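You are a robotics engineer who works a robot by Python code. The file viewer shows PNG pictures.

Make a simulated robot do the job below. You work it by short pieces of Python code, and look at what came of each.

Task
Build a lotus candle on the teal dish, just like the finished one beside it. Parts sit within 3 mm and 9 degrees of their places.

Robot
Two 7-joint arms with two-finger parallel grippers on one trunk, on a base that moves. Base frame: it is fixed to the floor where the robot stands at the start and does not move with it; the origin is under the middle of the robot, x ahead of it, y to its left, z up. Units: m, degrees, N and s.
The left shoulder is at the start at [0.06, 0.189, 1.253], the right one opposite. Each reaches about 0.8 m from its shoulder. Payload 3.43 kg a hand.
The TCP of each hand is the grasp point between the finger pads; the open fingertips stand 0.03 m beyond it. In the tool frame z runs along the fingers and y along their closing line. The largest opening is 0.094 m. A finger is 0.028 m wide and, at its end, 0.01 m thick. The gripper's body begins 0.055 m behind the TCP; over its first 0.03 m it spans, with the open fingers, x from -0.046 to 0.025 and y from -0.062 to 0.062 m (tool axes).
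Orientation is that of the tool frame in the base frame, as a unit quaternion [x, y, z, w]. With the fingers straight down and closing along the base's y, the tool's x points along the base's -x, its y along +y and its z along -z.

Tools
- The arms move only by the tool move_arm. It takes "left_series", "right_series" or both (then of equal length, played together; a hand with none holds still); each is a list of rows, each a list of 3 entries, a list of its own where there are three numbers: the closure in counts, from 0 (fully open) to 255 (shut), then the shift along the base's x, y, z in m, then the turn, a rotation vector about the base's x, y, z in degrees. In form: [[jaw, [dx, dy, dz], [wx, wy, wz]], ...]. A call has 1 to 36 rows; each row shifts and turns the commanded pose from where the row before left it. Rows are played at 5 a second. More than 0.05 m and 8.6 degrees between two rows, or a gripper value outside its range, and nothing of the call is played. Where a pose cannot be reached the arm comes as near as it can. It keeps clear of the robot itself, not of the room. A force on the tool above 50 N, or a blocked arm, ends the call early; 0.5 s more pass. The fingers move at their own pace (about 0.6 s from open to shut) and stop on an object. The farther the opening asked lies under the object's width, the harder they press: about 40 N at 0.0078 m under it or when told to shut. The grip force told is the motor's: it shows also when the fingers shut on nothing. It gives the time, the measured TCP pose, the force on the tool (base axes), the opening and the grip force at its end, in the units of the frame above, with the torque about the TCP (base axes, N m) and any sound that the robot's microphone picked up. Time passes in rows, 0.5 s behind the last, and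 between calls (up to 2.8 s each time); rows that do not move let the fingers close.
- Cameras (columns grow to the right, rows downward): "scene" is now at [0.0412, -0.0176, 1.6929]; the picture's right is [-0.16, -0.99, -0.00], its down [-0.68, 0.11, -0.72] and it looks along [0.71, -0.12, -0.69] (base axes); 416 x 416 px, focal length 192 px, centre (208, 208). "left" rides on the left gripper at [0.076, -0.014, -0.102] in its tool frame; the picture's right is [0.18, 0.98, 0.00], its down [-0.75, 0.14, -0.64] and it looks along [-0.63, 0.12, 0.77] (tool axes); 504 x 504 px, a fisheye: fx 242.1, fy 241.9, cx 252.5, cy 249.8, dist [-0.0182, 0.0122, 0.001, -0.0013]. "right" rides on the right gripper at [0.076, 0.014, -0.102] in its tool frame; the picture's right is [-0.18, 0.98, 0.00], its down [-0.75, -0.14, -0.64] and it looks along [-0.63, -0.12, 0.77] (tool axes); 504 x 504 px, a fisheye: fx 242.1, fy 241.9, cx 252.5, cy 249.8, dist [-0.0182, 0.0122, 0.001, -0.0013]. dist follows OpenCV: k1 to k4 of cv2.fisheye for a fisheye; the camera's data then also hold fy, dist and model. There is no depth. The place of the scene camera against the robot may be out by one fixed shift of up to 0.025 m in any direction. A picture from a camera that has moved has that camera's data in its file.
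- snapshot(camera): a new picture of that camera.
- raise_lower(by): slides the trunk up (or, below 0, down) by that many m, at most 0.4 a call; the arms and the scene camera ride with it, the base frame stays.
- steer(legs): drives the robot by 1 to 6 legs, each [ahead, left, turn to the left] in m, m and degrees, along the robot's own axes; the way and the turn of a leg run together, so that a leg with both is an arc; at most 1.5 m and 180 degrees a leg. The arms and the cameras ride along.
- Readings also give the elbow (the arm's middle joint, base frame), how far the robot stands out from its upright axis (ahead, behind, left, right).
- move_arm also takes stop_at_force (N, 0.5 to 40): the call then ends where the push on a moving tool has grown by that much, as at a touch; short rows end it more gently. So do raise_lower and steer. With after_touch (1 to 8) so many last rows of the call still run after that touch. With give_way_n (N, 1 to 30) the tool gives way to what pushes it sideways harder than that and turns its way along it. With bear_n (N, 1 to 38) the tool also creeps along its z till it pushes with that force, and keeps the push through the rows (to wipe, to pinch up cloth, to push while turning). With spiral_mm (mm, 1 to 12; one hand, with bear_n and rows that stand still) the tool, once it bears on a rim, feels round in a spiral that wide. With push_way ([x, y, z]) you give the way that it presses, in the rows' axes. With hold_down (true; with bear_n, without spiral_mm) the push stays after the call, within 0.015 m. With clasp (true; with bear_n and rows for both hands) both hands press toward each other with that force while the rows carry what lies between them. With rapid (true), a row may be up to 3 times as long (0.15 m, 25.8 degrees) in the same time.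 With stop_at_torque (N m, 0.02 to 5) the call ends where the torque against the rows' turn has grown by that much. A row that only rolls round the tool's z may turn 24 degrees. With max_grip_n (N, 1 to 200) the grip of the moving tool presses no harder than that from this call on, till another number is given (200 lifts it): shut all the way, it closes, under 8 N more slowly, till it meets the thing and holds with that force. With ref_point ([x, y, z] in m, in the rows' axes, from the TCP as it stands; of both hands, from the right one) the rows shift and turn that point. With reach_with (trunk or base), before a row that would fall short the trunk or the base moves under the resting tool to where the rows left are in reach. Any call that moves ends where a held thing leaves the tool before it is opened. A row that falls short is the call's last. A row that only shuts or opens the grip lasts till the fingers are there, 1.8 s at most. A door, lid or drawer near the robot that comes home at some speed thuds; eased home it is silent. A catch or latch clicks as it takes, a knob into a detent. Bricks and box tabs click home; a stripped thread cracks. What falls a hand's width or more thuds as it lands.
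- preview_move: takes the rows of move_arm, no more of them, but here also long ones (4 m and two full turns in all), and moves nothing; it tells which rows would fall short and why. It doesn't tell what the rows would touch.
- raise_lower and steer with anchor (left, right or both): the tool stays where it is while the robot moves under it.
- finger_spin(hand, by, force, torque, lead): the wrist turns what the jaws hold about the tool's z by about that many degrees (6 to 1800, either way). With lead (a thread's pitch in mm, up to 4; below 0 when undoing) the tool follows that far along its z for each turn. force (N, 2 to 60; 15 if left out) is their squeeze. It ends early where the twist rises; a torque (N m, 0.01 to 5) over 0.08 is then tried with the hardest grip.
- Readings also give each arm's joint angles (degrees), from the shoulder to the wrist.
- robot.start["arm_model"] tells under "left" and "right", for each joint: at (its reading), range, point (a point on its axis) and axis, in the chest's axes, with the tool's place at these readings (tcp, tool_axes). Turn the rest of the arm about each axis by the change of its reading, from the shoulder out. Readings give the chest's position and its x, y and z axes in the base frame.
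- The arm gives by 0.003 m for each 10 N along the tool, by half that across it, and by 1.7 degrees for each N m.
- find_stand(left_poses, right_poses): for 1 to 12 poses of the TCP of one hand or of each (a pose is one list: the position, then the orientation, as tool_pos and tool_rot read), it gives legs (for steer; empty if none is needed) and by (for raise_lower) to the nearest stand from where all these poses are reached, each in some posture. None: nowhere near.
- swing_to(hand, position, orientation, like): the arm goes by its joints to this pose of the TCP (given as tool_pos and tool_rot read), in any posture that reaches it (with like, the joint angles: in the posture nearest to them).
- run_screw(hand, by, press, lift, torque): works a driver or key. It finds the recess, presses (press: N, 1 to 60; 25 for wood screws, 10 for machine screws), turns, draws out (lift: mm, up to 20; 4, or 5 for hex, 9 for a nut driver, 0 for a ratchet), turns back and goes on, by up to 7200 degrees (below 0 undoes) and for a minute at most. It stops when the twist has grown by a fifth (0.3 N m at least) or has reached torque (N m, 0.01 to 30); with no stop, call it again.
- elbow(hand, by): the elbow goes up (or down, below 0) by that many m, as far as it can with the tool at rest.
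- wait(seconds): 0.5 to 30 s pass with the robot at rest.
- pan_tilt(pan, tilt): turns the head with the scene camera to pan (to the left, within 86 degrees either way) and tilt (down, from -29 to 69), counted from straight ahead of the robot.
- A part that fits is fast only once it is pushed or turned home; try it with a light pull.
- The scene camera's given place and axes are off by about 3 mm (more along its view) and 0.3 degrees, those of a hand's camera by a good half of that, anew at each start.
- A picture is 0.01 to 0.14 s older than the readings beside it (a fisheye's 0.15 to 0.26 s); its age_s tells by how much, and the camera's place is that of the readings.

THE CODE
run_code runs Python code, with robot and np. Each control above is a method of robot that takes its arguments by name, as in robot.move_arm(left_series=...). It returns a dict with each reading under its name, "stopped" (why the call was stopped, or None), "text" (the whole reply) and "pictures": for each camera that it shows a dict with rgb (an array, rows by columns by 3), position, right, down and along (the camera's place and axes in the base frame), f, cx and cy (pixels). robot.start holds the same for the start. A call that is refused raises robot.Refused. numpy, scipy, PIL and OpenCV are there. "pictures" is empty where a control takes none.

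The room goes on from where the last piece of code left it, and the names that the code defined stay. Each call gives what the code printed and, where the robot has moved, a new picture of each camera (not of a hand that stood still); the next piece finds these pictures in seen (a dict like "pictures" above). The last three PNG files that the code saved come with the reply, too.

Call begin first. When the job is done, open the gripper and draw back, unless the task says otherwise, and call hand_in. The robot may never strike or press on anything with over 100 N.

Request:
begin()

```text
The code runs in /workdir/runs/start0.
clock: 0.0
left_tool_pos: [0.3933, 0.1312, 1.0323]
left_tool_rot: [0.0, 1.0, 0.0, -0.001]
left_contact_force: [0.6, -0.7, 0.8]
left_wrist_torque: [-0.03, 0.0, -0.02]
left_grip_width: 0.0941
left_grip_force: 0.1
left_joint angles: [-9.8, 23.3, 25.5, 109.9, 0.0, 21.4, 9.8]
left_elbow: [0.26, 0.1538, 1.4775]
right_tool_pos: [0.3232, -0.4341, 1.1041]
right_tool_rot: [0.0, 1.0, 0.0, -0.001]
right_contact_force: [-0.3, -0.8, 0.6]
right_wrist_torque: [0.01, -0.01, -0.01]
right_grip_width: 0.094
right_grip_force: 0.0
right_joint angles: [43.0, 18.9, 16.9, 108.9, 0.0, 35.3, -43.0]
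right_elbow: [0.1867, -0.3035, 1.5116]
trunk travel left (down, up): [-0.825, 0.165]
robot x, y, heading: [0.0034, -0.0005, -0.1]
stands out: [0.439, 0.23, 0.264, 0.495]
chest position: [0.0022, -0.0003, 1.2522]
chest axes: [[1.0, 0.0, -0.0013], [0.0, 1.0, 0.0009], [0.0013, -0.0009, 1.0]]
head pan, tilt: [-9.3, 43.8]
at 0 s; pictures: scene, right, left
```

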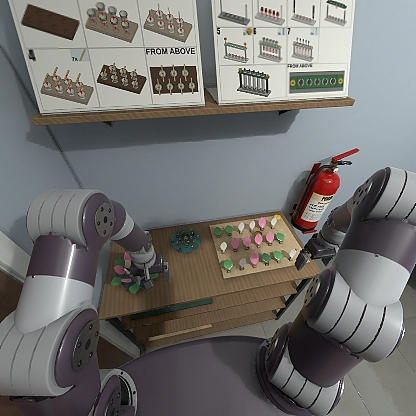

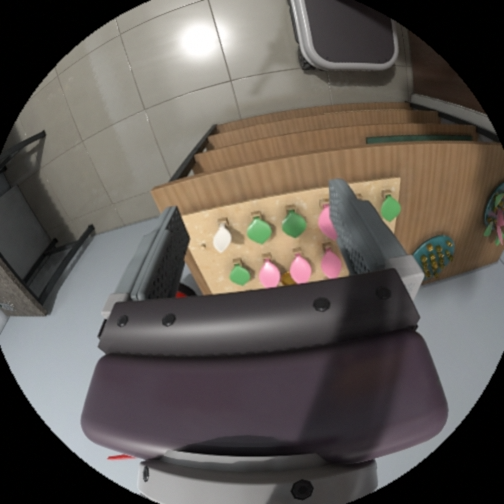

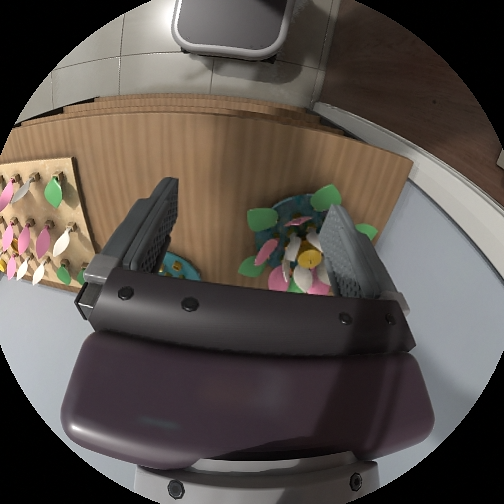

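```python
import numpy as np, cv2, os, json
from PIL import Image
print(os.getcwd(), os.listdir('.'))
for k,v in robot.start.items():
    if k=='pictures':
        for c,p in v.items():
            print(c,{a:(b if a!='rgb' else b.shape) for a,b in p.items()})
    elif k!='text': print(k,v)
def up(p,name,box=None,s=3):
    im=p['rgb'] if isinstance(p,dict) else p
    if box: im=im[box[1]:box[3],box[0]:box[2]]
    im=cv2.resize(np.ascontiguousarray(im),None,fx=s,fy=s,interpolation=cv2.INTER_CUBIC)
    Image.fromarray(im).save(name)
P=robot.start['pictures']
up(P['scene'],'a.png',(90,190,340,350),5)
up(P['scene'],'b.png',(0,0,380,130),4)
up(P['left'],'c.png',(220,160,400,320),6)
```

```text
/workdir/runs/start0 ['now.json', '.link', '.new', '.mark', '.shown', 'printed.txt', 'pics']
stopped None
clock 0.0
left_tool_pos [0.3933, 0.1312, 1.0323]
left_tool_rot [0.0, 1.0, 0.0, -0.001]
left_contact_force [0.6, -0.7, 0.8]
left_wrist_torque [-0.03, 0.0, -0.02]
left_grip_width 0.0941
left_grip_force 0.1
left_joint angles [-9.8, 23.3, 25.5, 109.9, 0.0, 21.4, 9.8]
left_elbow [0.26, 0.1538, 1.4775]
right_tool_pos [0.3232, -0.4341, 1.1041]
right_tool_rot [0.0, 1.0, 0.0, -0.001]
right_contact_force [-0.3, -0.8, 0.6]
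right_wrist_torque [0.01, -0.01, -0.01]
right_grip_width 0.094
right_grip_force 0.0
right_joint angles [43.0, 18.9, 16.9, 108.9, 0.0, 35.3, -43.0]
right_elbow [0.1867, -0.3035, 1.5116]
trunk travel left (down, up) [-0.825, 0.165]
robot x, y, heading [0.0034, -0.0005, -0.1]
stands out [0.439, 0.23, 0.264, 0.495]
chest position [0.0022, -0.0003, 1.2522]
chest axes [[1.0, 0.0, -0.0013], [0.0, 1.0, 0.0009], [0.0013, -0.0009, 1.0]]
head pan, tilt [-9.3, 43.8]
scene {'position': array([ 0.0412, -0.0176,  1.6929]), 'right': array([-1.611e-01, -9.869e-01, -7.000e-04]), 'down': array([-0.6838,  0.1121, -0.721 ]), 'along': array([ 0.7117, -0.1157, -0.6929]), 'f': 192.5, 'cx': 208.0, 'cy': 208.0, 'age_s': 0.047, 'rgb': (416, 416, 3)}
right {'position': array([ 0.2459, -0.4202,  1.2077]), 'right': array([1.832e-01, 9.831e-01, 3.000e-04]), 'down': array([ 0.7543, -0.1408,  0.6411]), 'along': array([ 0.6304, -0.1172, -0.7674]), 'f': 242.1, 'cx': 252.5, 'cy': 249.8, 'fy': 241.9, 'dist': array([-0.0182,  0.0122,  0.001 , -0.0013]), 'model': 'fisheye', 'age_s': 0.156, 'rgb': (504, 504, 3)}
left {'position': array([0.3181, 0.1162, 1.134 ]), 'right': array([-0.1851,  0.9827,  0.0012]), 'down': array([0.7546, 0.1413, 0.6408]), 'along': array([ 0.6295,  0.1195, -0.7677]), 'f': 242.1, 'cx': 252.5, 'cy': 249.8, 'fy': 241.9, 'dist': array([-0.0182,  0.0122,  0.001 , -0.0013]), 'model': 'fisheye', 'age_s': 0.194, 'rgb': (504, 504, 3)}
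arm_model {'left': {'at': [-9.78, 23.27, 25.48, 109.88, -0.02, 21.35, 9.8], 'range': [[-129.0, 129.0], [-18.0, 155.0], [-26.0, 95.0], [2.0, 147.0], [-164.0, 164.0], [-115.0, 55.0], [-172.0, 172.0]], 'point': [[0.0585, 0.1898, -0.0997], [0.0584, 0.1899, 0.0003], [0.12, 0.1794, 0.1463], [0.26, 0.1553, 0.2251], [0.323, 0.1444, 0.1572], [0.3893, 0.1329, -0.014], [0.3894, 0.1328, -0.084]], 'axis': [[-0.0013, 0.0009, 1.0], [0.1699, 0.9855, -0.0006], [0.1699, 0.9855, -0.0006], [0.1699, 0.9855, -0.0006], [-0.3603, 0.0627, 0.9307], [0.1702, 0.9854, -0.0005], [-0.0016, 0.0008, 1.0]], 'slides': [False, False, False, False, False, False, False], 'tcp': [0.3896, 0.1327, -0.219], 'tool_axes': [[-1.0, 0.0, -0.0016], [0.0, 1.0, -0.0008], [0.0016, -0.0008, -1.0]]}, 'right': {'at': [43.01, 18.87, 16.95, 108.87, 0.01, 35.29, -43.03], 'range': [[-129.0, 129.0], [-18.0, 155.0], [-26.0, 95.0], [2.0, 147.0], [-164.0, 164.0], [-115.0, 55.0], [-172.0, 172.0]], 'point': [[0.0585, -0.1878, -0.0994], [0.0584, -0.1877, 0.0006], [0.0957, -0.2226, 0.151], [0.184, -0.3051, 0.2596], [0.2414, -0.3586, 0.2091], [0.3193, -0.4312, 0.0592], [0.3194, -0.4313, -0.0108]], 'axis': [[0.0013, -0.0009, -1.0], [0.6822, 0.7312, 0.0003], [0.6822, 0.7312, 0.0003], [0.6822, 0.7312, 0.0003], [0.4237, -0.395, -0.8151], [0.6823, 0.731, 0.0004], [0.0016, -0.001, -1.0]], 'slides': [False, False, False, False, False, False, False], 'tcp': [0.3196, -0.4314, -0.1458], 'tool_axes': [[-1.0, 0.0, -0.0016], [0.0, 1.0, -0.001], [0.0016, -0.001, -1.0]]}}
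at 0 s; pictures: a.png, b.png, c.png
```

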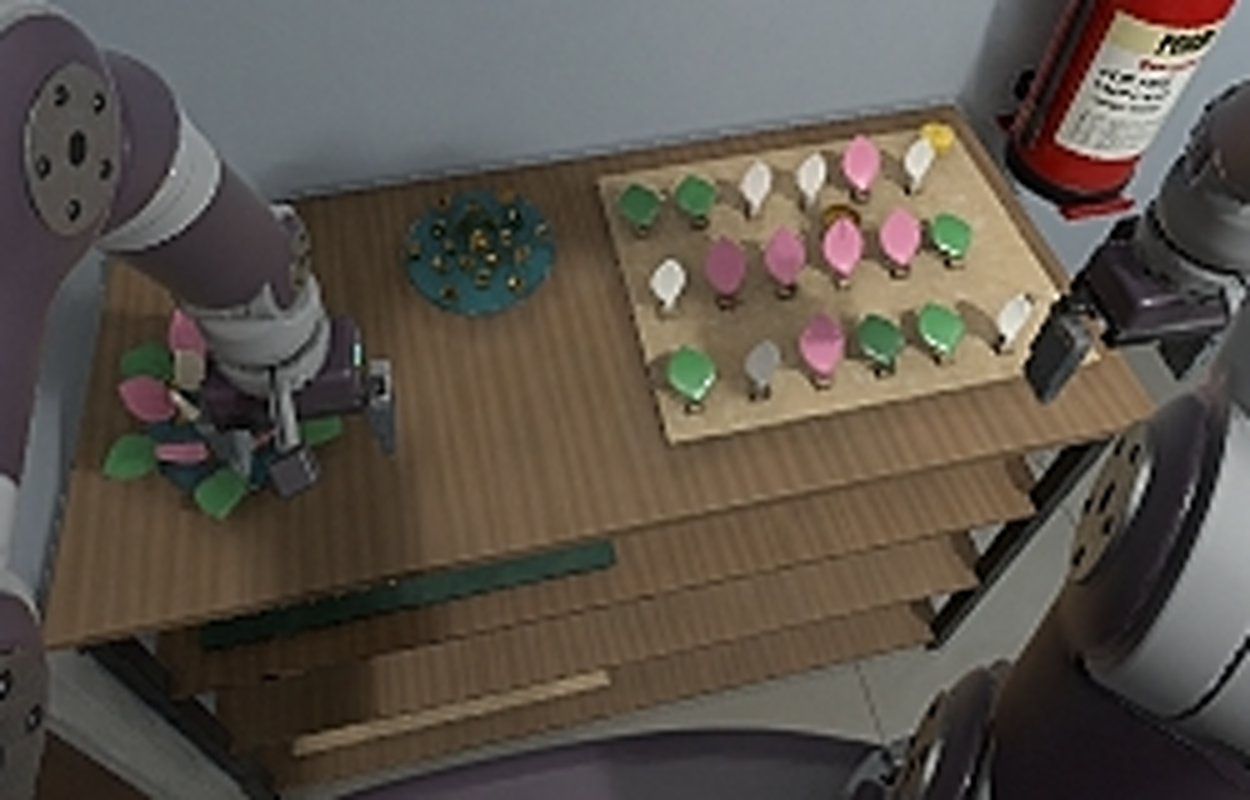

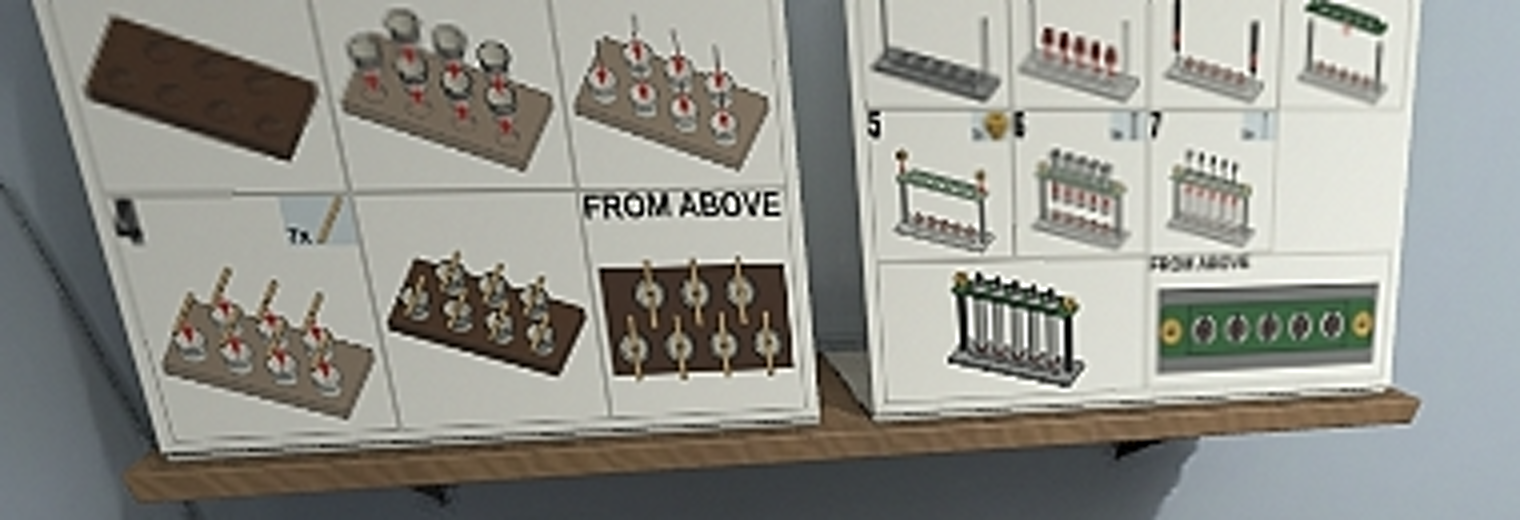

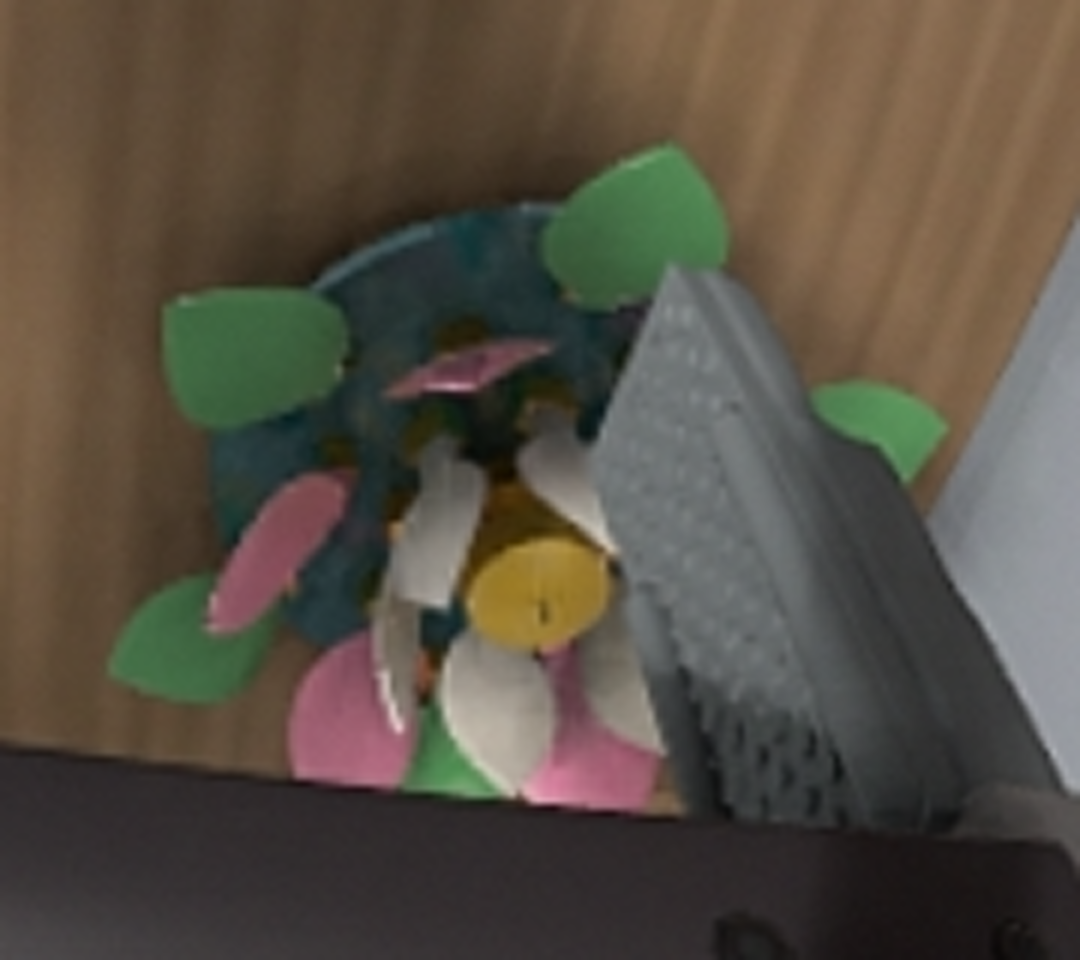

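```python
import time, pickle
from scipy.spatial.transform import Rotation as Rot
src = r'''
import numpy as np, cv2
from PIL import Image
from scipy.spatial.transform import Rotation as Rot
def camR(p): return np.array([p['right'],p['down'],p['along']],float)
def proj(p,X):
    X=np.atleast_2d(np.asarray(X,float)); c=(X-p['position'])@camR(p).T
    if p.get('model')=='fisheye':
        r=np.hypot(c[:,0],c[:,1])+1e-12; th=np.arctan2(r,c[:,2]); k=p['dist']
        td=th*(1+k[0]*th**2+k[1]*th**4+k[2]*th**6+k[3]*th**8)
        return np.c_[p['cx']+p['f']*td*c[:,0]/r, p['cy']+p['fy']*td*c[:,1]/r]
    return np.c_[p['cx']+p['f']*c[:,0]/c[:,2],p['cy']+p['f']*c[:,1]/c[:,2]]
def ray(p,uv):
    uv=np.atleast_2d(np.asarray(uv,float))
    if p.get('model')=='fisheye':
        x=(uv[:,0]-p['cx'])/p['f']; y=(uv[:,1]-p['cy'])/p['fy']; td=np.hypot(x,y)+1e-12; th=td.copy(); k=p['dist']
        for i in range(10): th=td/(1+k[0]*th**2+k[1]*th**4+k[2]*th**6+k[3]*th**8)
        c=np.c_[np.sin(th)*x/td,np.sin(th)*y/td,np.cos(th)]
    else:
        c=np.c_[(uv[:,0]-p['cx'])/p['f'],(uv[:,1]-p['cy'])/p['f'],np.ones(len(uv))]
    d=c@camR(p); return d/np.linalg.norm(d,axis=1,keepdims=True)
def onz(p,uv,z):
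    d=ray(p,uv); t=(z-p['position'][2])/d[:,2]; return p['position']+d*t[:,None]
def tri(obs):
    A=np.zeros((3,3)); b=np.zeros(3)
    for p,uv in obs:
        d=ray(p,uv)[0]; M=np.eye(3)-np.outer(d,d); A+=M; b+=M@p['position']
    X=np.linalg.solve(A,b)
    return X,[np.round(proj(p,X)[0]-uv,1) for p,uv in obs]
def up(p,name,box=None,s=3):
    im=p['rgb'] if isinstance(p,dict) else p
    if box: im=im[box[1]:box[3],box[0]:box[2]]
    im=cv2.resize(np.ascontiguousarray(im),None,fx=s,fy=s,interpolation=cv2.INTER_CUBIC)
    if name: Image.fromarray(im).save(name)
    return im
def virt(p,target,fov=30,n=800,upv=(0,0,1),gamma=1.0):
    # pinhole view re-rendered from picture p, looking at target
    a=np.asarray(target,float)-p['position']; a/=np.linalg.norm(a)
    r=np.cross(a,upv); r/=np.linalg.norm(r); d=np.cross(a,r)
    f=n/2/np.tan(np.radians(fov/2))
    q=dict(position=p['position'].copy(),right=r,down=d,along=a,f=f,cx=(n-1)/2,cy=(n-1)/2)
    u,v=np.meshgrid(np.arange(n),np.arange(n)); D=ray(q,np.c_[u.ravel(),v.ravel()])
    m=proj(p,p['position']+D).astype(np.float32).reshape(n,n,2)
    im=cv2.remap(np.ascontiguousarray(p['rgb']),m[...,0],m[...,1],cv2.INTER_CUBIC)
    if gamma!=1: im=(255*(im/255.)**gamma).astype(np.uint8)
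    q['rgb']=im; return q
def save(im,name): Image.fromarray(im['rgb'] if isinstance(im,dict) else im).save(name)
'''
open('lib1.py','w').write(src); exec(src)
np.set_printoptions(precision=4,suppress=True,linewidth=160)
S,L,Rr=P['scene'],P['left'],P['right']
print('board corner FL',tri([(S,(90+670/5,190+442/5)),(L,(74,158)),(Rr,(400,178))]))
print('table corner',tri([(S,(90+1155/5,190+415/5)),(Rr,(153,188))]))
for n,uv in dict(dish=(186,240),lotus=(137,274),tFL=(98,319),tBL=(112,240),tBR=(281,211),tFR=(321,273),bBL=(210,226),bFL=(224,278),bBR=(279,215)).items():
    print(n,onz(S,uv,0.8))
```

```text
board corner FL (array([ 0.4489, -0.1597,  0.8085]), [array([-0.3,  1.4]), array([-1. ,  1.5]), array([-0.3,  1.8])])
table corner (array([ 0.3897, -0.6264,  0.8278]), [array([1.3, 1.5]), array([2.5, 3.6])])
dish [[ 0.7185 -0.0003  0.8   ]]
lotus [[0.5511 0.2548 0.8   ]]
tFL [[0.3711 0.3956 0.8   ]]
tBL [[0.7868 0.4167 0.8   ]]
tBR [[ 0.8524 -0.6365  0.8   ]]
tFR [[ 0.4094 -0.644   0.8   ]]
bBL [[ 0.7999 -0.1532  0.8   ]]
bFL [[ 0.4616 -0.1643  0.8   ]]
bBR [[ 0.82  -0.608  0.8  ]]
at 0 s; pictures: none, as the robot has not moved
```

```python
src2 = r'''
import pickle, os, time
R0=np.diag([-1.,1,-1])
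def RZ(a): return Rot.from_euler('z',a,degrees=True).as_matrix()
def RY(a): return Rot.from_euler('y',a,degrees=True).as_matrix()
def RX(a): return Rot.from_euler('x',a,degrees=True).as_matrix()
def pose(h,r=None):
    r=r or ST['last']
    return np.array(r[h+'_tool_pos'],float),Rot.from_quat(r[h+'_tool_rot']).as_matrix()
def note(r,quiet=False):
    if 'left_tool_pos' in r: ST['last']=r
    if r.get('stopped'): print('STOPPED:',r['stopped'])
    for line in r.get('text','').split('\n'):
        l=line.lower()
        if any(w in l for w in ('sound','heard','thud','click','short','crack','left the')): print('  >>',line)
    return r
def rows_to(p0,Ra,p1,Rb,jaw,step=0.04,astep=7.0):
    dp=np.asarray(p1,float)-p0; w=Rot.from_matrix(Rb@Ra.T).as_rotvec(degrees=True)
    n=int(max(1,np.ceil(np.linalg.norm(dp)/step),np.ceil(np.linalg.norm(w)/astep)))
    return [[int(jaw),(dp/n).tolist(),(w/n).tolist()] for i in range(n)]
def play(h,rows,**kw):
    r=None
    for i in range(0,len(rows),36):
        r=note(robot.move_arm(**{h+'_series':rows[i:i+36]},**kw))
        if r.get('stopped'): break
    return r
def prev(h,rows): return robot.preview_move(**{h+'_series':rows})
def go(h,p,R=None,jaw=None,step=0.04,astep=7.0,hold=0,**kw):
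    p0,Ra=pose(h)
    if R is None: R=Ra
    if jaw is None: jaw=ST['jaw'][h]
    ST['jaw'][h]=jaw
    rows=rows_to(p0,Ra,p,R,jaw,step,astep)+[[int(jaw),[0,0,0],[0,0,0]]]*hold
    r=play(h,rows,**kw)
    p1,R1=pose(h); e=np.linalg.norm(p1-p); ea=np.degrees(Rot.from_matrix(R1@R.T).magnitude())
    if e>0.002 or ea>1: print('  go: off by %.1f mm %.1f deg'%(e*1e3,ea),p1)
    return r
def snap(c,tag=None):
    r=robot.snapshot(camera=c); p=r['pictures'][c]
    if c in('left','right'): p['tool']=pose(c)
    if tag: PIC[tag]=p; pickle.dump(p,open('pk/%s.pkl'%tag,'wb'))
    return p
def status(h=None):
    r=ST['last']
    for k,v in r.items():
        if k in('text','pictures','arm_model'): continue
        if h and (k.startswith('left') or k.startswith('right')) and not k.startswith(h): continue
        print(k,v)
'''
open('lib2.py','w').write(src2); exec(src2)
os.makedirs('pk',exist_ok=True)
ST={'last':robot.start,'jaw':{'left':0,'right':0}}; PIC={}
for c in P: PIC['start_'+c]=P[c]
p0,Ra=pose('left')
print(prev('left',rows_to(p0,Ra,[0.52,0.24,1.03],R0,0))['text'])
r=go('left',[0.52,0.24,1.03],R0,hold=2)
print(r['text'])
r2=robot.snapshot(camera='left'); print(r2.keys(), r2['text'])
p=snap('left','L1')
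save(virt(p,[0.55,0.25,0.85],fov=60,n=900,upv=(1,0,0)),'a.png')
```

```text
every row is in reach
  go: off by 3.8 mm 0.1 deg [0.5166 0.2401 1.0317]
clock: 2.4
left_tool_pos: [0.5166, 0.2401, 1.0317]
left_tool_rot: [0.0, 1.0, 0.0, -0.001]
left_contact_force: [0.2, 0.5, -0.1]
left_mean force: [0.04, 0.08, 0.07]
left_wrist_torque: [0.01, -0.01, 0.01]
left_grip_width: 0.0941
left_grip_force: 0.1
left_joint angles: [6.4, 42.3, 15.5, 82.9, -0.1, 39.2, -6.4]
left_elbow: [0.3194, 0.2171, 1.4226]
right_tool_pos: [0.3234, -0.4336, 1.1042]
right_tool_rot: [0.0, 1.0, 0.001, -0.001]
right_contact_force: [0.0, -0.1, 0.9]
right_mean force: [-0.02, 0.03, -0.01]
right_wrist_torque: [0.0, -0.01, 0.0]
right_grip_width: 0.094
right_grip_force: 0.0
right_joint angles: [43.0, 18.9, 16.9, 108.9, 0.0, 35.4, -43.0]
right_elbow: [0.1867, -0.3035, 1.5116]
left joints allow a turn about the tool's z of: [160.0, -180.0]
trunk travel left (down, up): [-0.825, 0.165]
robot x, y, heading: [0.0034, -0.0005, -0.1]
stands out: [0.563, 0.23, 0.302, 0.495]
chest position: [0.0026, 0.0001, 1.2522]
chest axes: [[1.0, 0.0, -0.0016], [0.0, 1.0, 0.0006], [0.0016, -0.0006, 1.0]]
head pan, tilt: [-9.3, 43.8]
dict_keys(['stopped', 'text', 'taken', 'pictures']) taken
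at 2 s; pictures: scene, left, a.png
```

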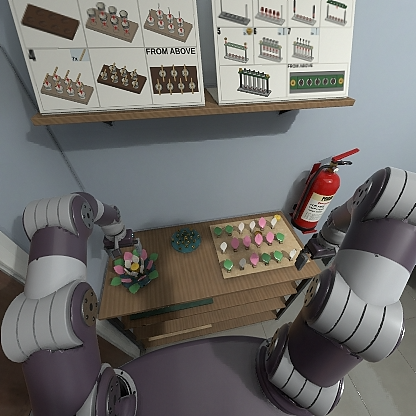

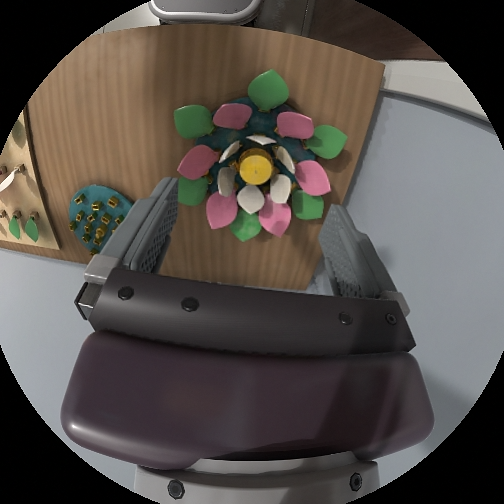

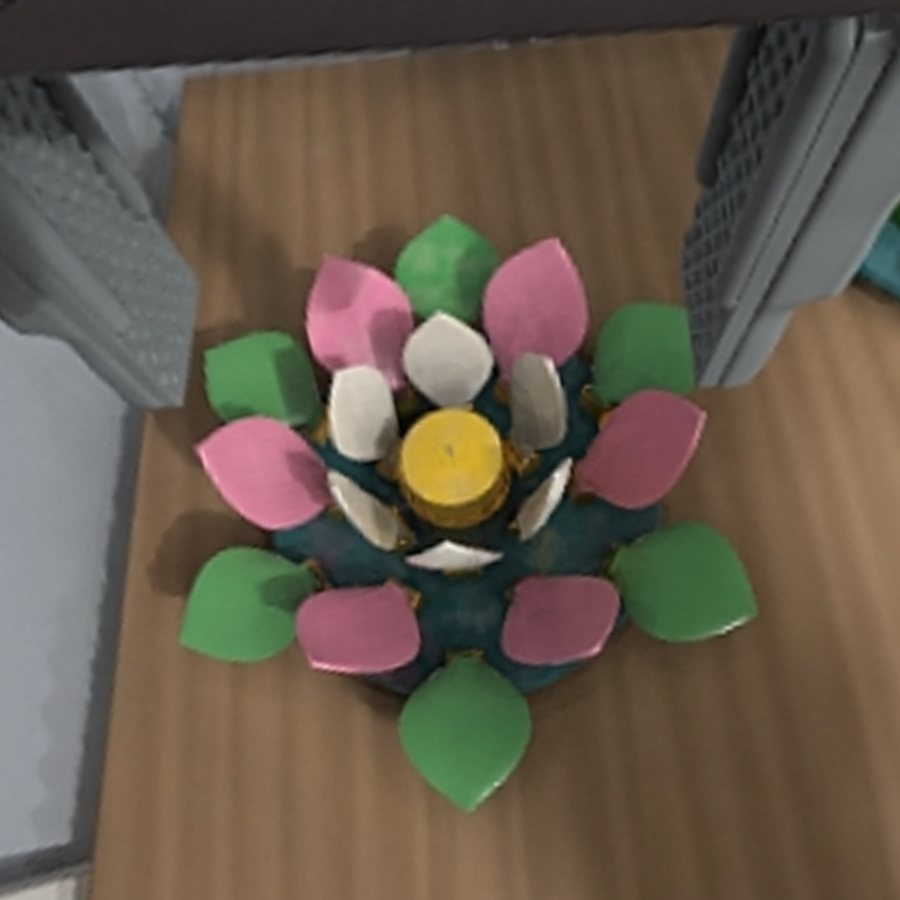

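```python
print(tri([(PIC['start_left'],(220+541/6,160+596/6)),(PIC['L1'],(255.5,166))]))
r=go('left',[0.52,0.24,1.03],R0,hold=2); print(pose('left')[0])
r=go('left',[0.59,0.24,1.01],R0,hold=2); print(pose('left')[0])
p=snap('left','L2')
save(virt(p,[0.54,0.25,0.86],fov=65,n=900,upv=(1,0,0)),'a.png')
print(r['text'])
```

```text
(array([0.536 , 0.2465, 0.8702]), [array([ 0.6, -0.4]), array([-0.8,  0.5])])
[0.5197 0.2411 1.0291]
  go: off by 2.4 mm 0.1 deg [0.591  0.2385 1.0116]
[0.591  0.2385 1.0116]
clock: 4.2
left_tool_pos: [0.591, 0.2385, 1.0116]
left_tool_rot: [0.0, 1.0, -0.001, 0.0]
left_contact_force: [0.0, 0.5, -0.3]
left_mean force: [0.85, -0.21, -0.02]
left_wrist_torque: [0.01, -0.01, 0.03]
left_grip_width: 0.0941
left_grip_force: 0.0
left_joint angles: [5.4, 60.2, 7.6, 60.9, 0.0, 51.2, -5.4]
left_elbow: [0.3569, 0.2148, 1.3579]
right_tool_pos: [0.3225, -0.4322, 1.1051]
right_tool_rot: [0.0, 1.0, 0.001, -0.001]
right_contact_force: [0.9, -0.4, 0.0]
right_mean force: [0.25, 0.43, 0.41]
right_wrist_torque: [0.04, -0.03, 0.02]
right_grip_width: 0.094
right_grip_force: 0.1
right_joint angles: [43.0, 18.9, 16.9, 108.9, 0.0, 35.3, -43.0]
right_elbow: [0.1867, -0.3035, 1.5116]
left joints allow a turn about the tool's z of: [160.0, -170.0]
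trunk travel left (down, up): [-0.825, 0.165]
robot x, y, heading: [0.0033, -0.0005, -0.1]
stands out: [0.637, 0.23, 0.3, 0.495]
chest position: [0.002, -0.0013, 1.2531]
chest axes: [[1.0, 0.0, -0.0019], [0.0, 1.0, 0.0005], [0.0019, -0.0005, 1.0]]
head pan, tilt: [-9.3, 43.8]
at 4 s; pictures: scene, left, a.png
```

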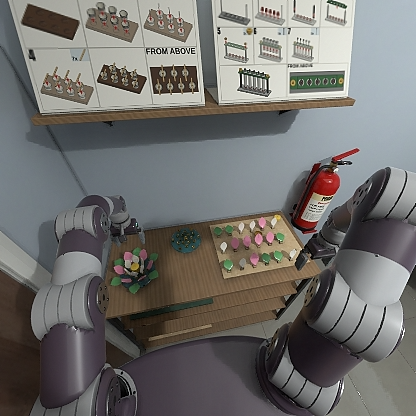

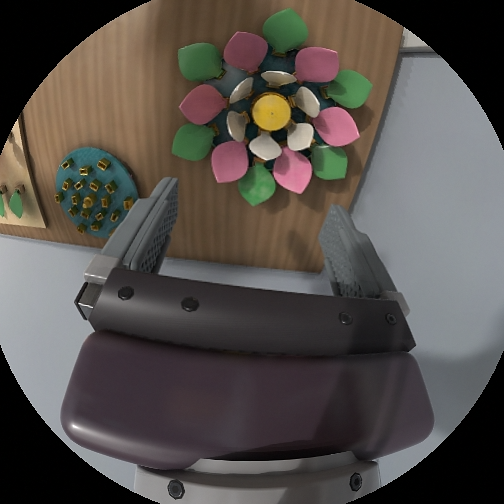

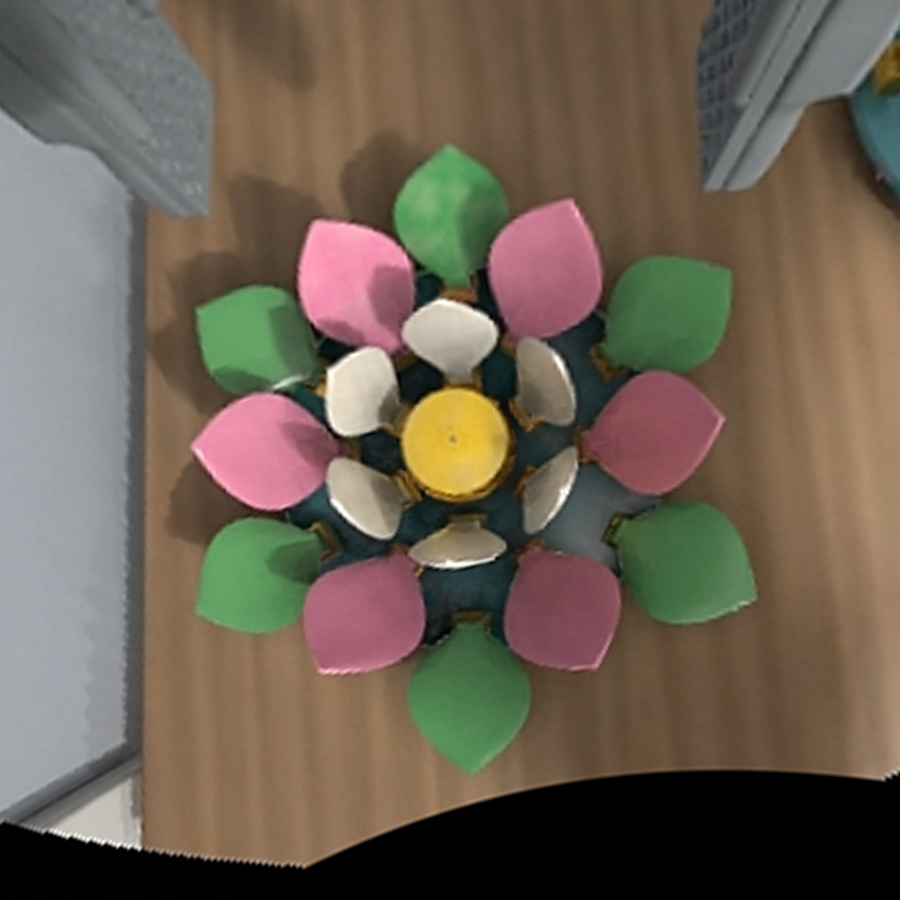

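```python
for z in (0.1,0.2,0.3,0.4):
    print(z,onz(PIC['start_left'],[(225,56),(180,48),(275,52)],z).round(3).tolist(), onz(PIC['start_right'],[(350,70),(310,66),(392,62)],z).round(3).tolist())
# table edges from L2 and scene
for z in (0.79,0.8,0.81):
    print(z,'L2 back edge',onz(PIC['L2'],[(20,237),(170,259),(315,270)],z).round(3).tolist(),'left edge',onz(PIC['L2'],[(400,60),(360,200)],z).round(3).tolist())
print(tri([(PIC['start_left'],(74,158)),(PIC['start_right'],(400,178))]))
print(tri([(PIC['start_left'],(411,161)),(PIC['L1'],(384,63))]))
print('shelf front edge on x planes')
S=PIC['start_scene']
for uv in [(33,119),(354,99),(200,109),(105,124),(283,113)]:
    d=ray(S,uv)[0]
    print(uv,[ (S['position']+d*(x-S['position'][0])/d[0]).round(3).tolist() for x in (0.65,0.7,0.75,0.8,0.85)])
up(PIC['L2'],'a.png',(40,130,160,250),8)
```

```text
0.1 [[0.221, -0.009, 0.1], [0.199, -0.196, 0.1], [0.169, 0.178, 0.1]] [[0.225, 0.018, 0.1], [0.201, -0.163, 0.1], [0.174, 0.241, 0.1]]
0.2 [[0.231, 0.003, 0.2], [0.211, -0.166, 0.2], [0.183, 0.172, 0.2]] [[0.227, -0.021, 0.2], [0.205, -0.187, 0.2], [0.18, 0.182, 0.2]]
0.3 [[0.24, 0.015, 0.3], [0.222, -0.135, 0.3], [0.198, 0.166, 0.3]] [[0.229, -0.061, 0.3], [0.209, -0.21, 0.3], [0.187, 0.122, 0.3]]
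0.4 [[0.249, 0.027, 0.4], [0.234, -0.105, 0.4], [0.212, 0.16, 0.4]] [[0.231, -0.1, 0.4], [0.213, -0.233, 0.4], [0.193, 0.062, 0.4]]
0.79 L2 back edge [[0.845, -0.295, 0.79], [0.831, 0.126, 0.79], [0.807, 0.401, 0.79]] left edge [[0.418, 0.407, 0.79], [0.647, 0.423, 0.79]]
0.8 L2 back edge [[0.835, -0.279, 0.8], [0.821, 0.129, 0.8], [0.798, 0.395, 0.8]] left edge [[0.421, 0.401, 0.8], [0.643, 0.417, 0.8]]
0.81 L2 back edge [[0.825, -0.262, 0.81], [0.811, 0.132, 0.81], [0.789, 0.39, 0.81]] left edge [[0.424, 0.395, 0.81], [0.638, 0.411, 0.81]]
(array([ 0.4463, -0.1582,  0.8067]), [array([ 0.1, -0.3]), array([0. , 0.3])])
(array([0.3583, 0.3922, 0.7967]), [array([ 1.2, -0.2]), array([-1.4,  0.3])])
shelf front edge on x planes
(33, 119) [[0.65, 0.361, 1.507], [0.7, 0.392, 1.492], [0.75, 0.423, 1.476], [0.8, 0.454, 1.461], [0.85, 0.485, 1.446]]
(354, 99) [[0.65, -0.596, 1.515], [0.7, -0.643, 1.501], [0.75, -0.691, 1.486], [0.8, -0.738, 1.471], [0.85, -0.786, 1.457]]
(200, 109) [[0.65, -0.093, 1.51], [0.7, -0.099, 1.495], [0.75, -0.105, 1.48], [0.8, -0.111, 1.465], [0.85, -0.118, 1.449]]
(105, 124) [[0.65, 0.184, 1.483], [0.7, 0.201, 1.466], [0.75, 0.217, 1.449], [0.8, 0.234, 1.431], [0.85, 0.251, 1.414]]
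(283, 113) [[0.65, -0.36, 1.485], [0.7, -0.389, 1.468], [0.75, -0.417, 1.45], [0.8, -0.445, 1.433], [0.85, -0.473, 1.416]]
at 4 s; pictures: a.png
```

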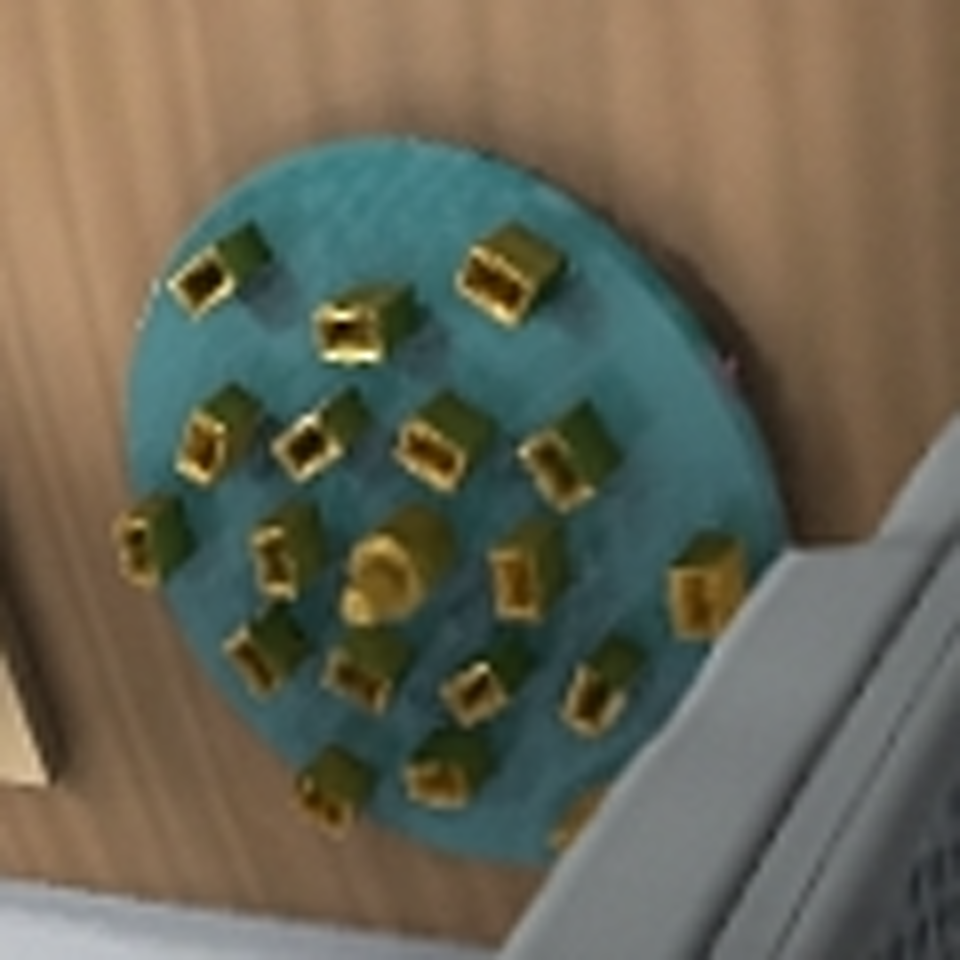

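```python
r=go('left',[0.47,0.24,1.05],R0)
r=note(robot.steer(legs=[[0.08,0,0]])); print(r['text'])
p0,Ra=pose('right')
print(prev('right',rows_to(p0,Ra,[0.60,-0.39,1.0],R0,0))['text'])
r=go('right',[0.60,-0.39,1.0],R0,hold=2)
p=snap('right','R1')
save(virt(p,[0.6,-0.39,0.84],fov=100,n=1200,upv=(1,0,0)),'a.png')
```

```text
go: off by 3.3 mm 0.1 deg [0.4682 0.2422 1.0483]
clock: 7.8
left_tool_pos: [0.5482, 0.2422, 1.0506]
left_tool_rot: [0.0, 1.0, 0.0, 0.001]
left_contact_force: [0.4, -0.3, 0.1]
left_wrist_torque: [0.0, -0.01, -0.02]
left_grip_width: 0.0941
left_grip_force: 0.1
left_joint angles: [7.6, 31.3, 20.1, 94.3, 0.0, 34.1, -7.6]
left_elbow: [0.3648, 0.2207, 1.4609]
right_tool_pos: [0.4029, -0.4327, 1.104]
right_tool_rot: [0.0, 1.0, 0.001, -0.001]
right_contact_force: [-0.3, 0.5, -0.1]
right_wrist_torque: [-0.01, 0.0, -0.01]
right_grip_width: 0.094
right_grip_force: 0.0
right_joint angles: [43.1, 18.8, 17.0, 109.0, 0.1, 35.3, -43.1]
right_elbow: [0.2648, -0.3063, 1.5135]
trunk travel left (down, up): [-0.825, 0.165]
robot x, y, heading: [0.0778, -0.0015, -0.3]
stands out: [0.514, 0.235, 0.305, 0.495]
chest position: [0.0811, 0.0001, 1.2532]
chest axes: [[1.0, 0.0, -0.0012], [0.0, 1.0, 0.0005], [0.0012, -0.0005, 1.0]]
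head pan, tilt: [-9.3, 43.8]
every row is in reach
  go: off by 4.1 mm 0.2 deg [ 0.598  -0.3872  1.0022]
at 10 s; pictures: scene, right, left, a.png
```

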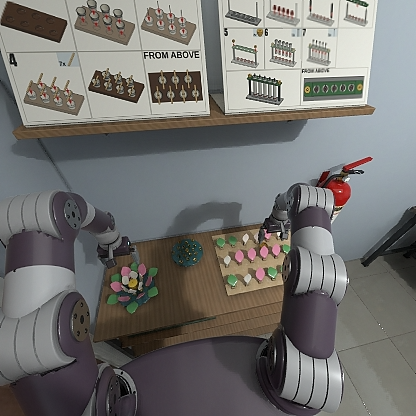

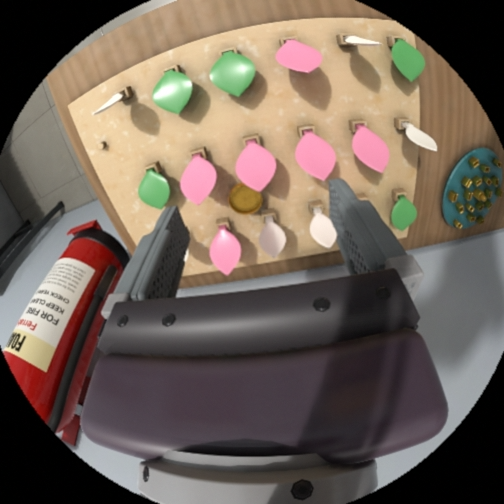

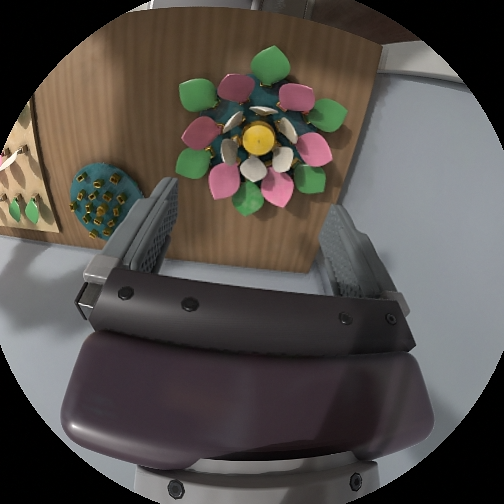

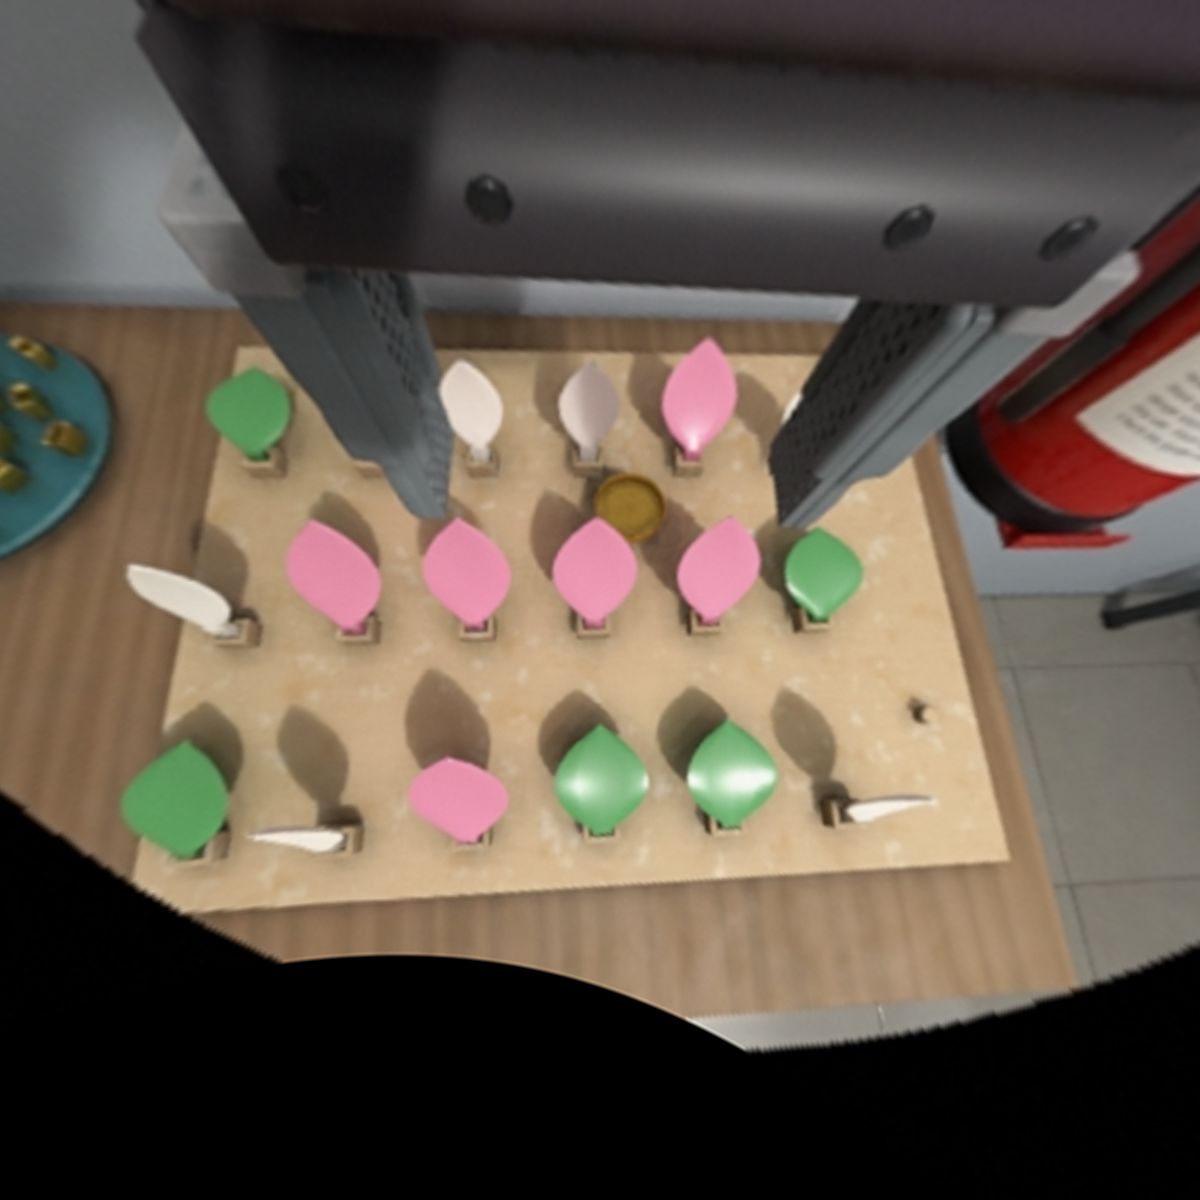

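```python
ref=snap('right')
def shift(a,b,box):
    g=lambda p: cv2.cvtColor(p['rgb'],cv2.COLOR_RGB2GRAY)[box[1]:box[3],box[0]:box[2]].astype(np.float32)
    w=np.eye(2,3,dtype=np.float32)
    cc,w=cv2.findTransformECC(g(a),g(b),w,cv2.MOTION_TRANSLATION,(3,100,1e-6),None,3)
    return w[:,2]
for i in range(8):
    s=0.01*(-1)**i
    r=note(robot.move_arm(left_series=[[0,[0,0,s],[0,0,0]],[0,[0,0,0],[0,0,0]]]))
    q=snap('right')
    print(r['clock'],r['right_tool_pos'],r['right_tool_rot'],r['right_joint angles'],r['chest position'],q['position'],shift(ref,q,(130,50,380,170)), r['left_tool_pos'])
for i in range(3):
    r=note(robot.wait(seconds=1)); q=snap('right')
    print(r['clock'],r['right_tool_pos'],r['right_joint angles'],r['chest position'],q['position'],shift(ref,q,(130,50,380,170)), r['left_tool_pos'])
```

```text
11.3 [0.5982, -0.3876, 1.0021] [0.0, 1.0, 0.001, -0.001] [23.5, 53.9, 11.1, 72.1, 0.1, 42.9, -23.5] [0.0828, -0.0013, 1.2523] [ 0.5214 -0.3734  1.1051] [0.3452 0.2015] [0.5488, 0.2425, 1.0603]
11.8 [0.5984, -0.3876, 1.0021] [0.0, 1.0, 0.001, -0.001] [23.5, 53.9, 11.1, 72.1, 0.1, 42.9, -23.5] [0.083, -0.0013, 1.2523] [ 0.5216 -0.3733  1.1051] [0.2663 0.1048] [0.549, 0.2422, 1.0511]
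12.6 [0.5982, -0.3877, 1.0021] [0.0, 1.0, 0.001, -0.001] [23.5, 53.9, 11.1, 72.1, 0.1, 42.9, -23.5] [0.0827, -0.0014, 1.2523] [ 0.5214 -0.3734  1.1052] [0.289  0.1324] [0.5489, 0.2424, 1.0613]
13.2 [0.5984, -0.3876, 1.0021] [0.0, 1.0, 0.001, -0.001] [23.5, 53.9, 11.1, 72.1, 0.1, 42.9, -23.5] [0.083, -0.0013, 1.2523] [ 0.5216 -0.3733  1.1051] [0.2793 0.0929] [0.5489, 0.2445, 1.051]
14.5 [0.598, -0.3877, 1.0022] [0.0, 1.0, 0.001, -0.001] [23.5, 53.9, 11.1, 72.1, 0.1, 42.9, -23.5] [0.0826, -0.0014, 1.2523] [ 0.5212 -0.3734  1.1052] [0.193  0.0571] [0.551, 0.2419, 1.0596]
15.1 [0.5983, -0.3876, 1.0021] [0.0, 1.0, 0.001, -0.001] [23.5, 53.9, 11.1, 72.1, 0.1, 42.9, -23.5] [0.083, -0.0013, 1.2523] [ 0.5215 -0.3733  1.1052] [0.2491 0.1024] [0.5508, 0.2427, 1.0488]
15.7 [0.5979, -0.3877, 1.0022] [0.0, 1.0, 0.001, -0.001] [23.5, 53.9, 11.1, 72.1, 0.1, 42.9, -23.5] [0.0825, -0.0015, 1.2523] [ 0.5207 -0.3736  1.1041] [0.1743 0.024 ] [0.5483, 0.2429, 1.0607]
16.6 [0.598, -0.3877, 1.0022] [0.0, 1.0, 0.001, -0.001] [23.5, 53.9, 11.1, 72.2, 0.1, 42.9, -23.5] [0.0826, -0.0014, 1.2523] [ 0.5207 -0.3735  1.1041] [ 0.1091 -0.101 ] [0.5492, 0.2426, 1.0493]
17.6 [0.5981, -0.3876, 1.0021] [23.5, 53.9, 11.1, 72.1, 0.1, 42.9, -23.5] [0.0827, -0.0014, 1.2523] [ 0.5209 -0.3735  1.104 ] [ 0.17   -0.0183] [0.5493, 0.2426, 1.0492]
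18.6 [0.5981, -0.3876, 1.0022] [23.5, 53.9, 11.1, 72.1, 0.1, 42.9, -23.5] [0.0827, -0.0014, 1.2523] [ 0.5209 -0.3735  1.104 ] [0.1798 0.0003] [0.5493, 0.2426, 1.0492]
19.6 [0.5981, -0.3877, 1.0021] [23.5, 53.9, 11.1, 72.1, 0.1, 42.9, -23.5] [0.0827, -0.0014, 1.2523] [ 0.5208 -0.3735  1.104 ] [0.1962 0.028 ] [0.5493, 0.2426, 1.0492]
at 20 s; pictures: scene
```

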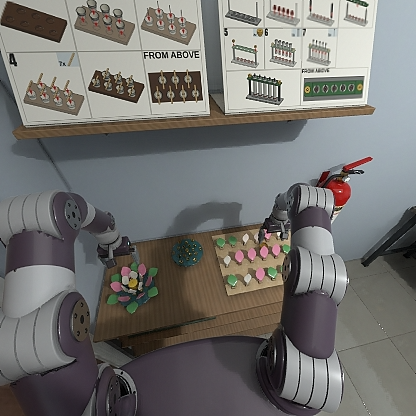

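```python
src3 = r'''
def Rt(yaw,tilt=0,roll=0): return RZ(yaw)@RY(-tilt)@RX(roll)@R0
CAMOFF={'left':np.array([0.076,-0.014,-0.102]),'right':np.array([0.076,0.014,-0.102])}
def viewpose(h,target,dist,R,ang=5):
    d=np.array([-np.sin(np.radians(ang)),0,np.cos(np.radians(ang))])
    return np.asarray(target,float)-dist*R@d-R@CAMOFF[h]
def resync(h):
    CMD[h]=list(pose(h))
def logit(h):
    r=ST['last']; LOG.append(dict(h=h,cmd=(CMD[h][0].copy(),CMD[h][1].copy()),meas=pose(h),q=r[h+'_joint angles'],chest=r['chest position'],cax=r['chest axes'],base=r['robot x, y, heading'],t=r['clock'],ep=ST.get('ep',0)))
def go(h,p,R=None,jaw=None,step=0.04,astep=7.0,hold=1,check=True,**kw):
    p0,Ra=CMD[h]; p=np.asarray(p,float)
    if R is None: R=Ra
    if jaw is None: jaw=ST['jaw'][h]
    rows=rows_to(p0,Ra,p,R,jaw,step,astep)
    if check and len(rows)>1:
        t=prev(h,rows[:36])['text']
        if 'every row is in reach' not in t: raise RuntimeError('preview: '+t)
    rows=rows+[[int(jaw),[0,0,0],[0,0,0]]]*hold
    ST['jaw'][h]=jaw
    r=play(h,rows,**kw)
    p1,R1=pose(h); e=np.linalg.norm(p1-p); ea=np.degrees(Rot.from_matrix(R1@R.T).magnitude())
    if r.get('stopped'): resync(h); ST['ep']=ST.get('ep',0)+1
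    else: CMD[h]=[p.copy(),R.copy()]
    logit(h)
    if e>0.005 or ea>1: print('  go: off by %.1f mm %.1f deg'%(e*1e3,ea),p1)
    return r
def snap(c,tag=None):
    r=robot.snapshot(camera=c); p=r['pictures'][c]
    if c in('left','right'):
        p['tool']=pose(c); p['cmd']=(CMD[c][0].copy(),CMD[c][1].copy()); p['q']=ST['last'][c+'_joint angles']; p['hand']=c
        p['chest']=(ST['last']['chest position'],ST['last']['chest axes'])
    if tag: PIC[tag]=p; pickle.dump(p,open('pk/%s.pkl'%tag,'wb'))
    return p
def gpts(opening=0.094):
    # rough hull points of the hand in the tool frame
    o=opening/2; P=[]
    for s in(-1,1):
        for x in(-0.014,0.014):
            P+=[[x,s*o,0.03],[x,s*(o+0.01),0.03],[x,s*(o+0.02),-0.03]]
        for x in(-0.046,0.03):
            P+=[[x,s*0.065,-0.055],[x,s*0.065,-0.12]]
        P+=[[0.1,s*0.035,-0.09],[0.1,s*0.035,-0.14],[0.05,s*0.05,-0.25],[-0.05,s*0.05,-0.25]]
    return np.array(P)
def clear(p,R,opening=0.094):
    X=p+gpts(opening)@R.T
    return dict(zmin=round(X[:,2].min(),3),wall=round((0.82-0.05*X[:,1]-X[:,0]).min(),3))
'''
open('lib3.py','w').write(src3); exec(src3)
CMD={}; LOG=[]
CMD['left']=[np.array([0.5493,0.2427,1.0502]),Rt(-0.0)]
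CMD['right']=[np.array([0.599,-0.3885,1.001]),Rt(0)]
D0=np.array([0.72,0.0,0.825])
for yaw,tilt,dist,ang in [(-15,20,0.2,0),(-15,20,0.18,-5),(-20,35,0.18,5),(-50,30,0.18,0),(20,30,0.18,0)]:
    R=Rt(yaw,tilt); p=viewpose('left',D0,dist,R,ang)
    print(yaw,tilt,p,clear(p,R),prev('left',rows_to(*CMD['left'],p,R,0))['text'])
```

```text
-15 20 [0.7602 0.0037 0.9431] {'zmin': np.float64(0.91), 'wall': np.float64(0.016)} every row is in reach
-15 20 [ 0.7813 -0.0019  0.929 ] {'zmin': np.float64(0.896), 'wall': np.float64(-0.004)} left hand would fall short: row 9 (row 9: joint 6 at its end (1 is at the shoulder); short by 0.024 m and 2.0 degrees; no clear posture reaches the last pose from here; it does with the base 0.1 m ahead and 0.0 to the left; it does with the tool turned by [-8.0, -29.0, 0.0] degrees about the base axes; with reach_with the robot looks for a place from which the rows are in reach)
-20 35 [0.7295 0.0114 0.9229] {'zmin': np.float64(0.89), 'wall': np.float64(0.041)} every row is in reach
-50 30 [ 0.748  -0.0115  0.9305] {'zmin': np.float64(0.898), 'wall': np.float64(0.011)} every row is in reach
20 30 [0.7404 0.0223 0.9305] {'zmin': np.float64(0.898), 'wall': np.float64(0.036)} every row is in reach
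at 20 s; pictures: scene
```

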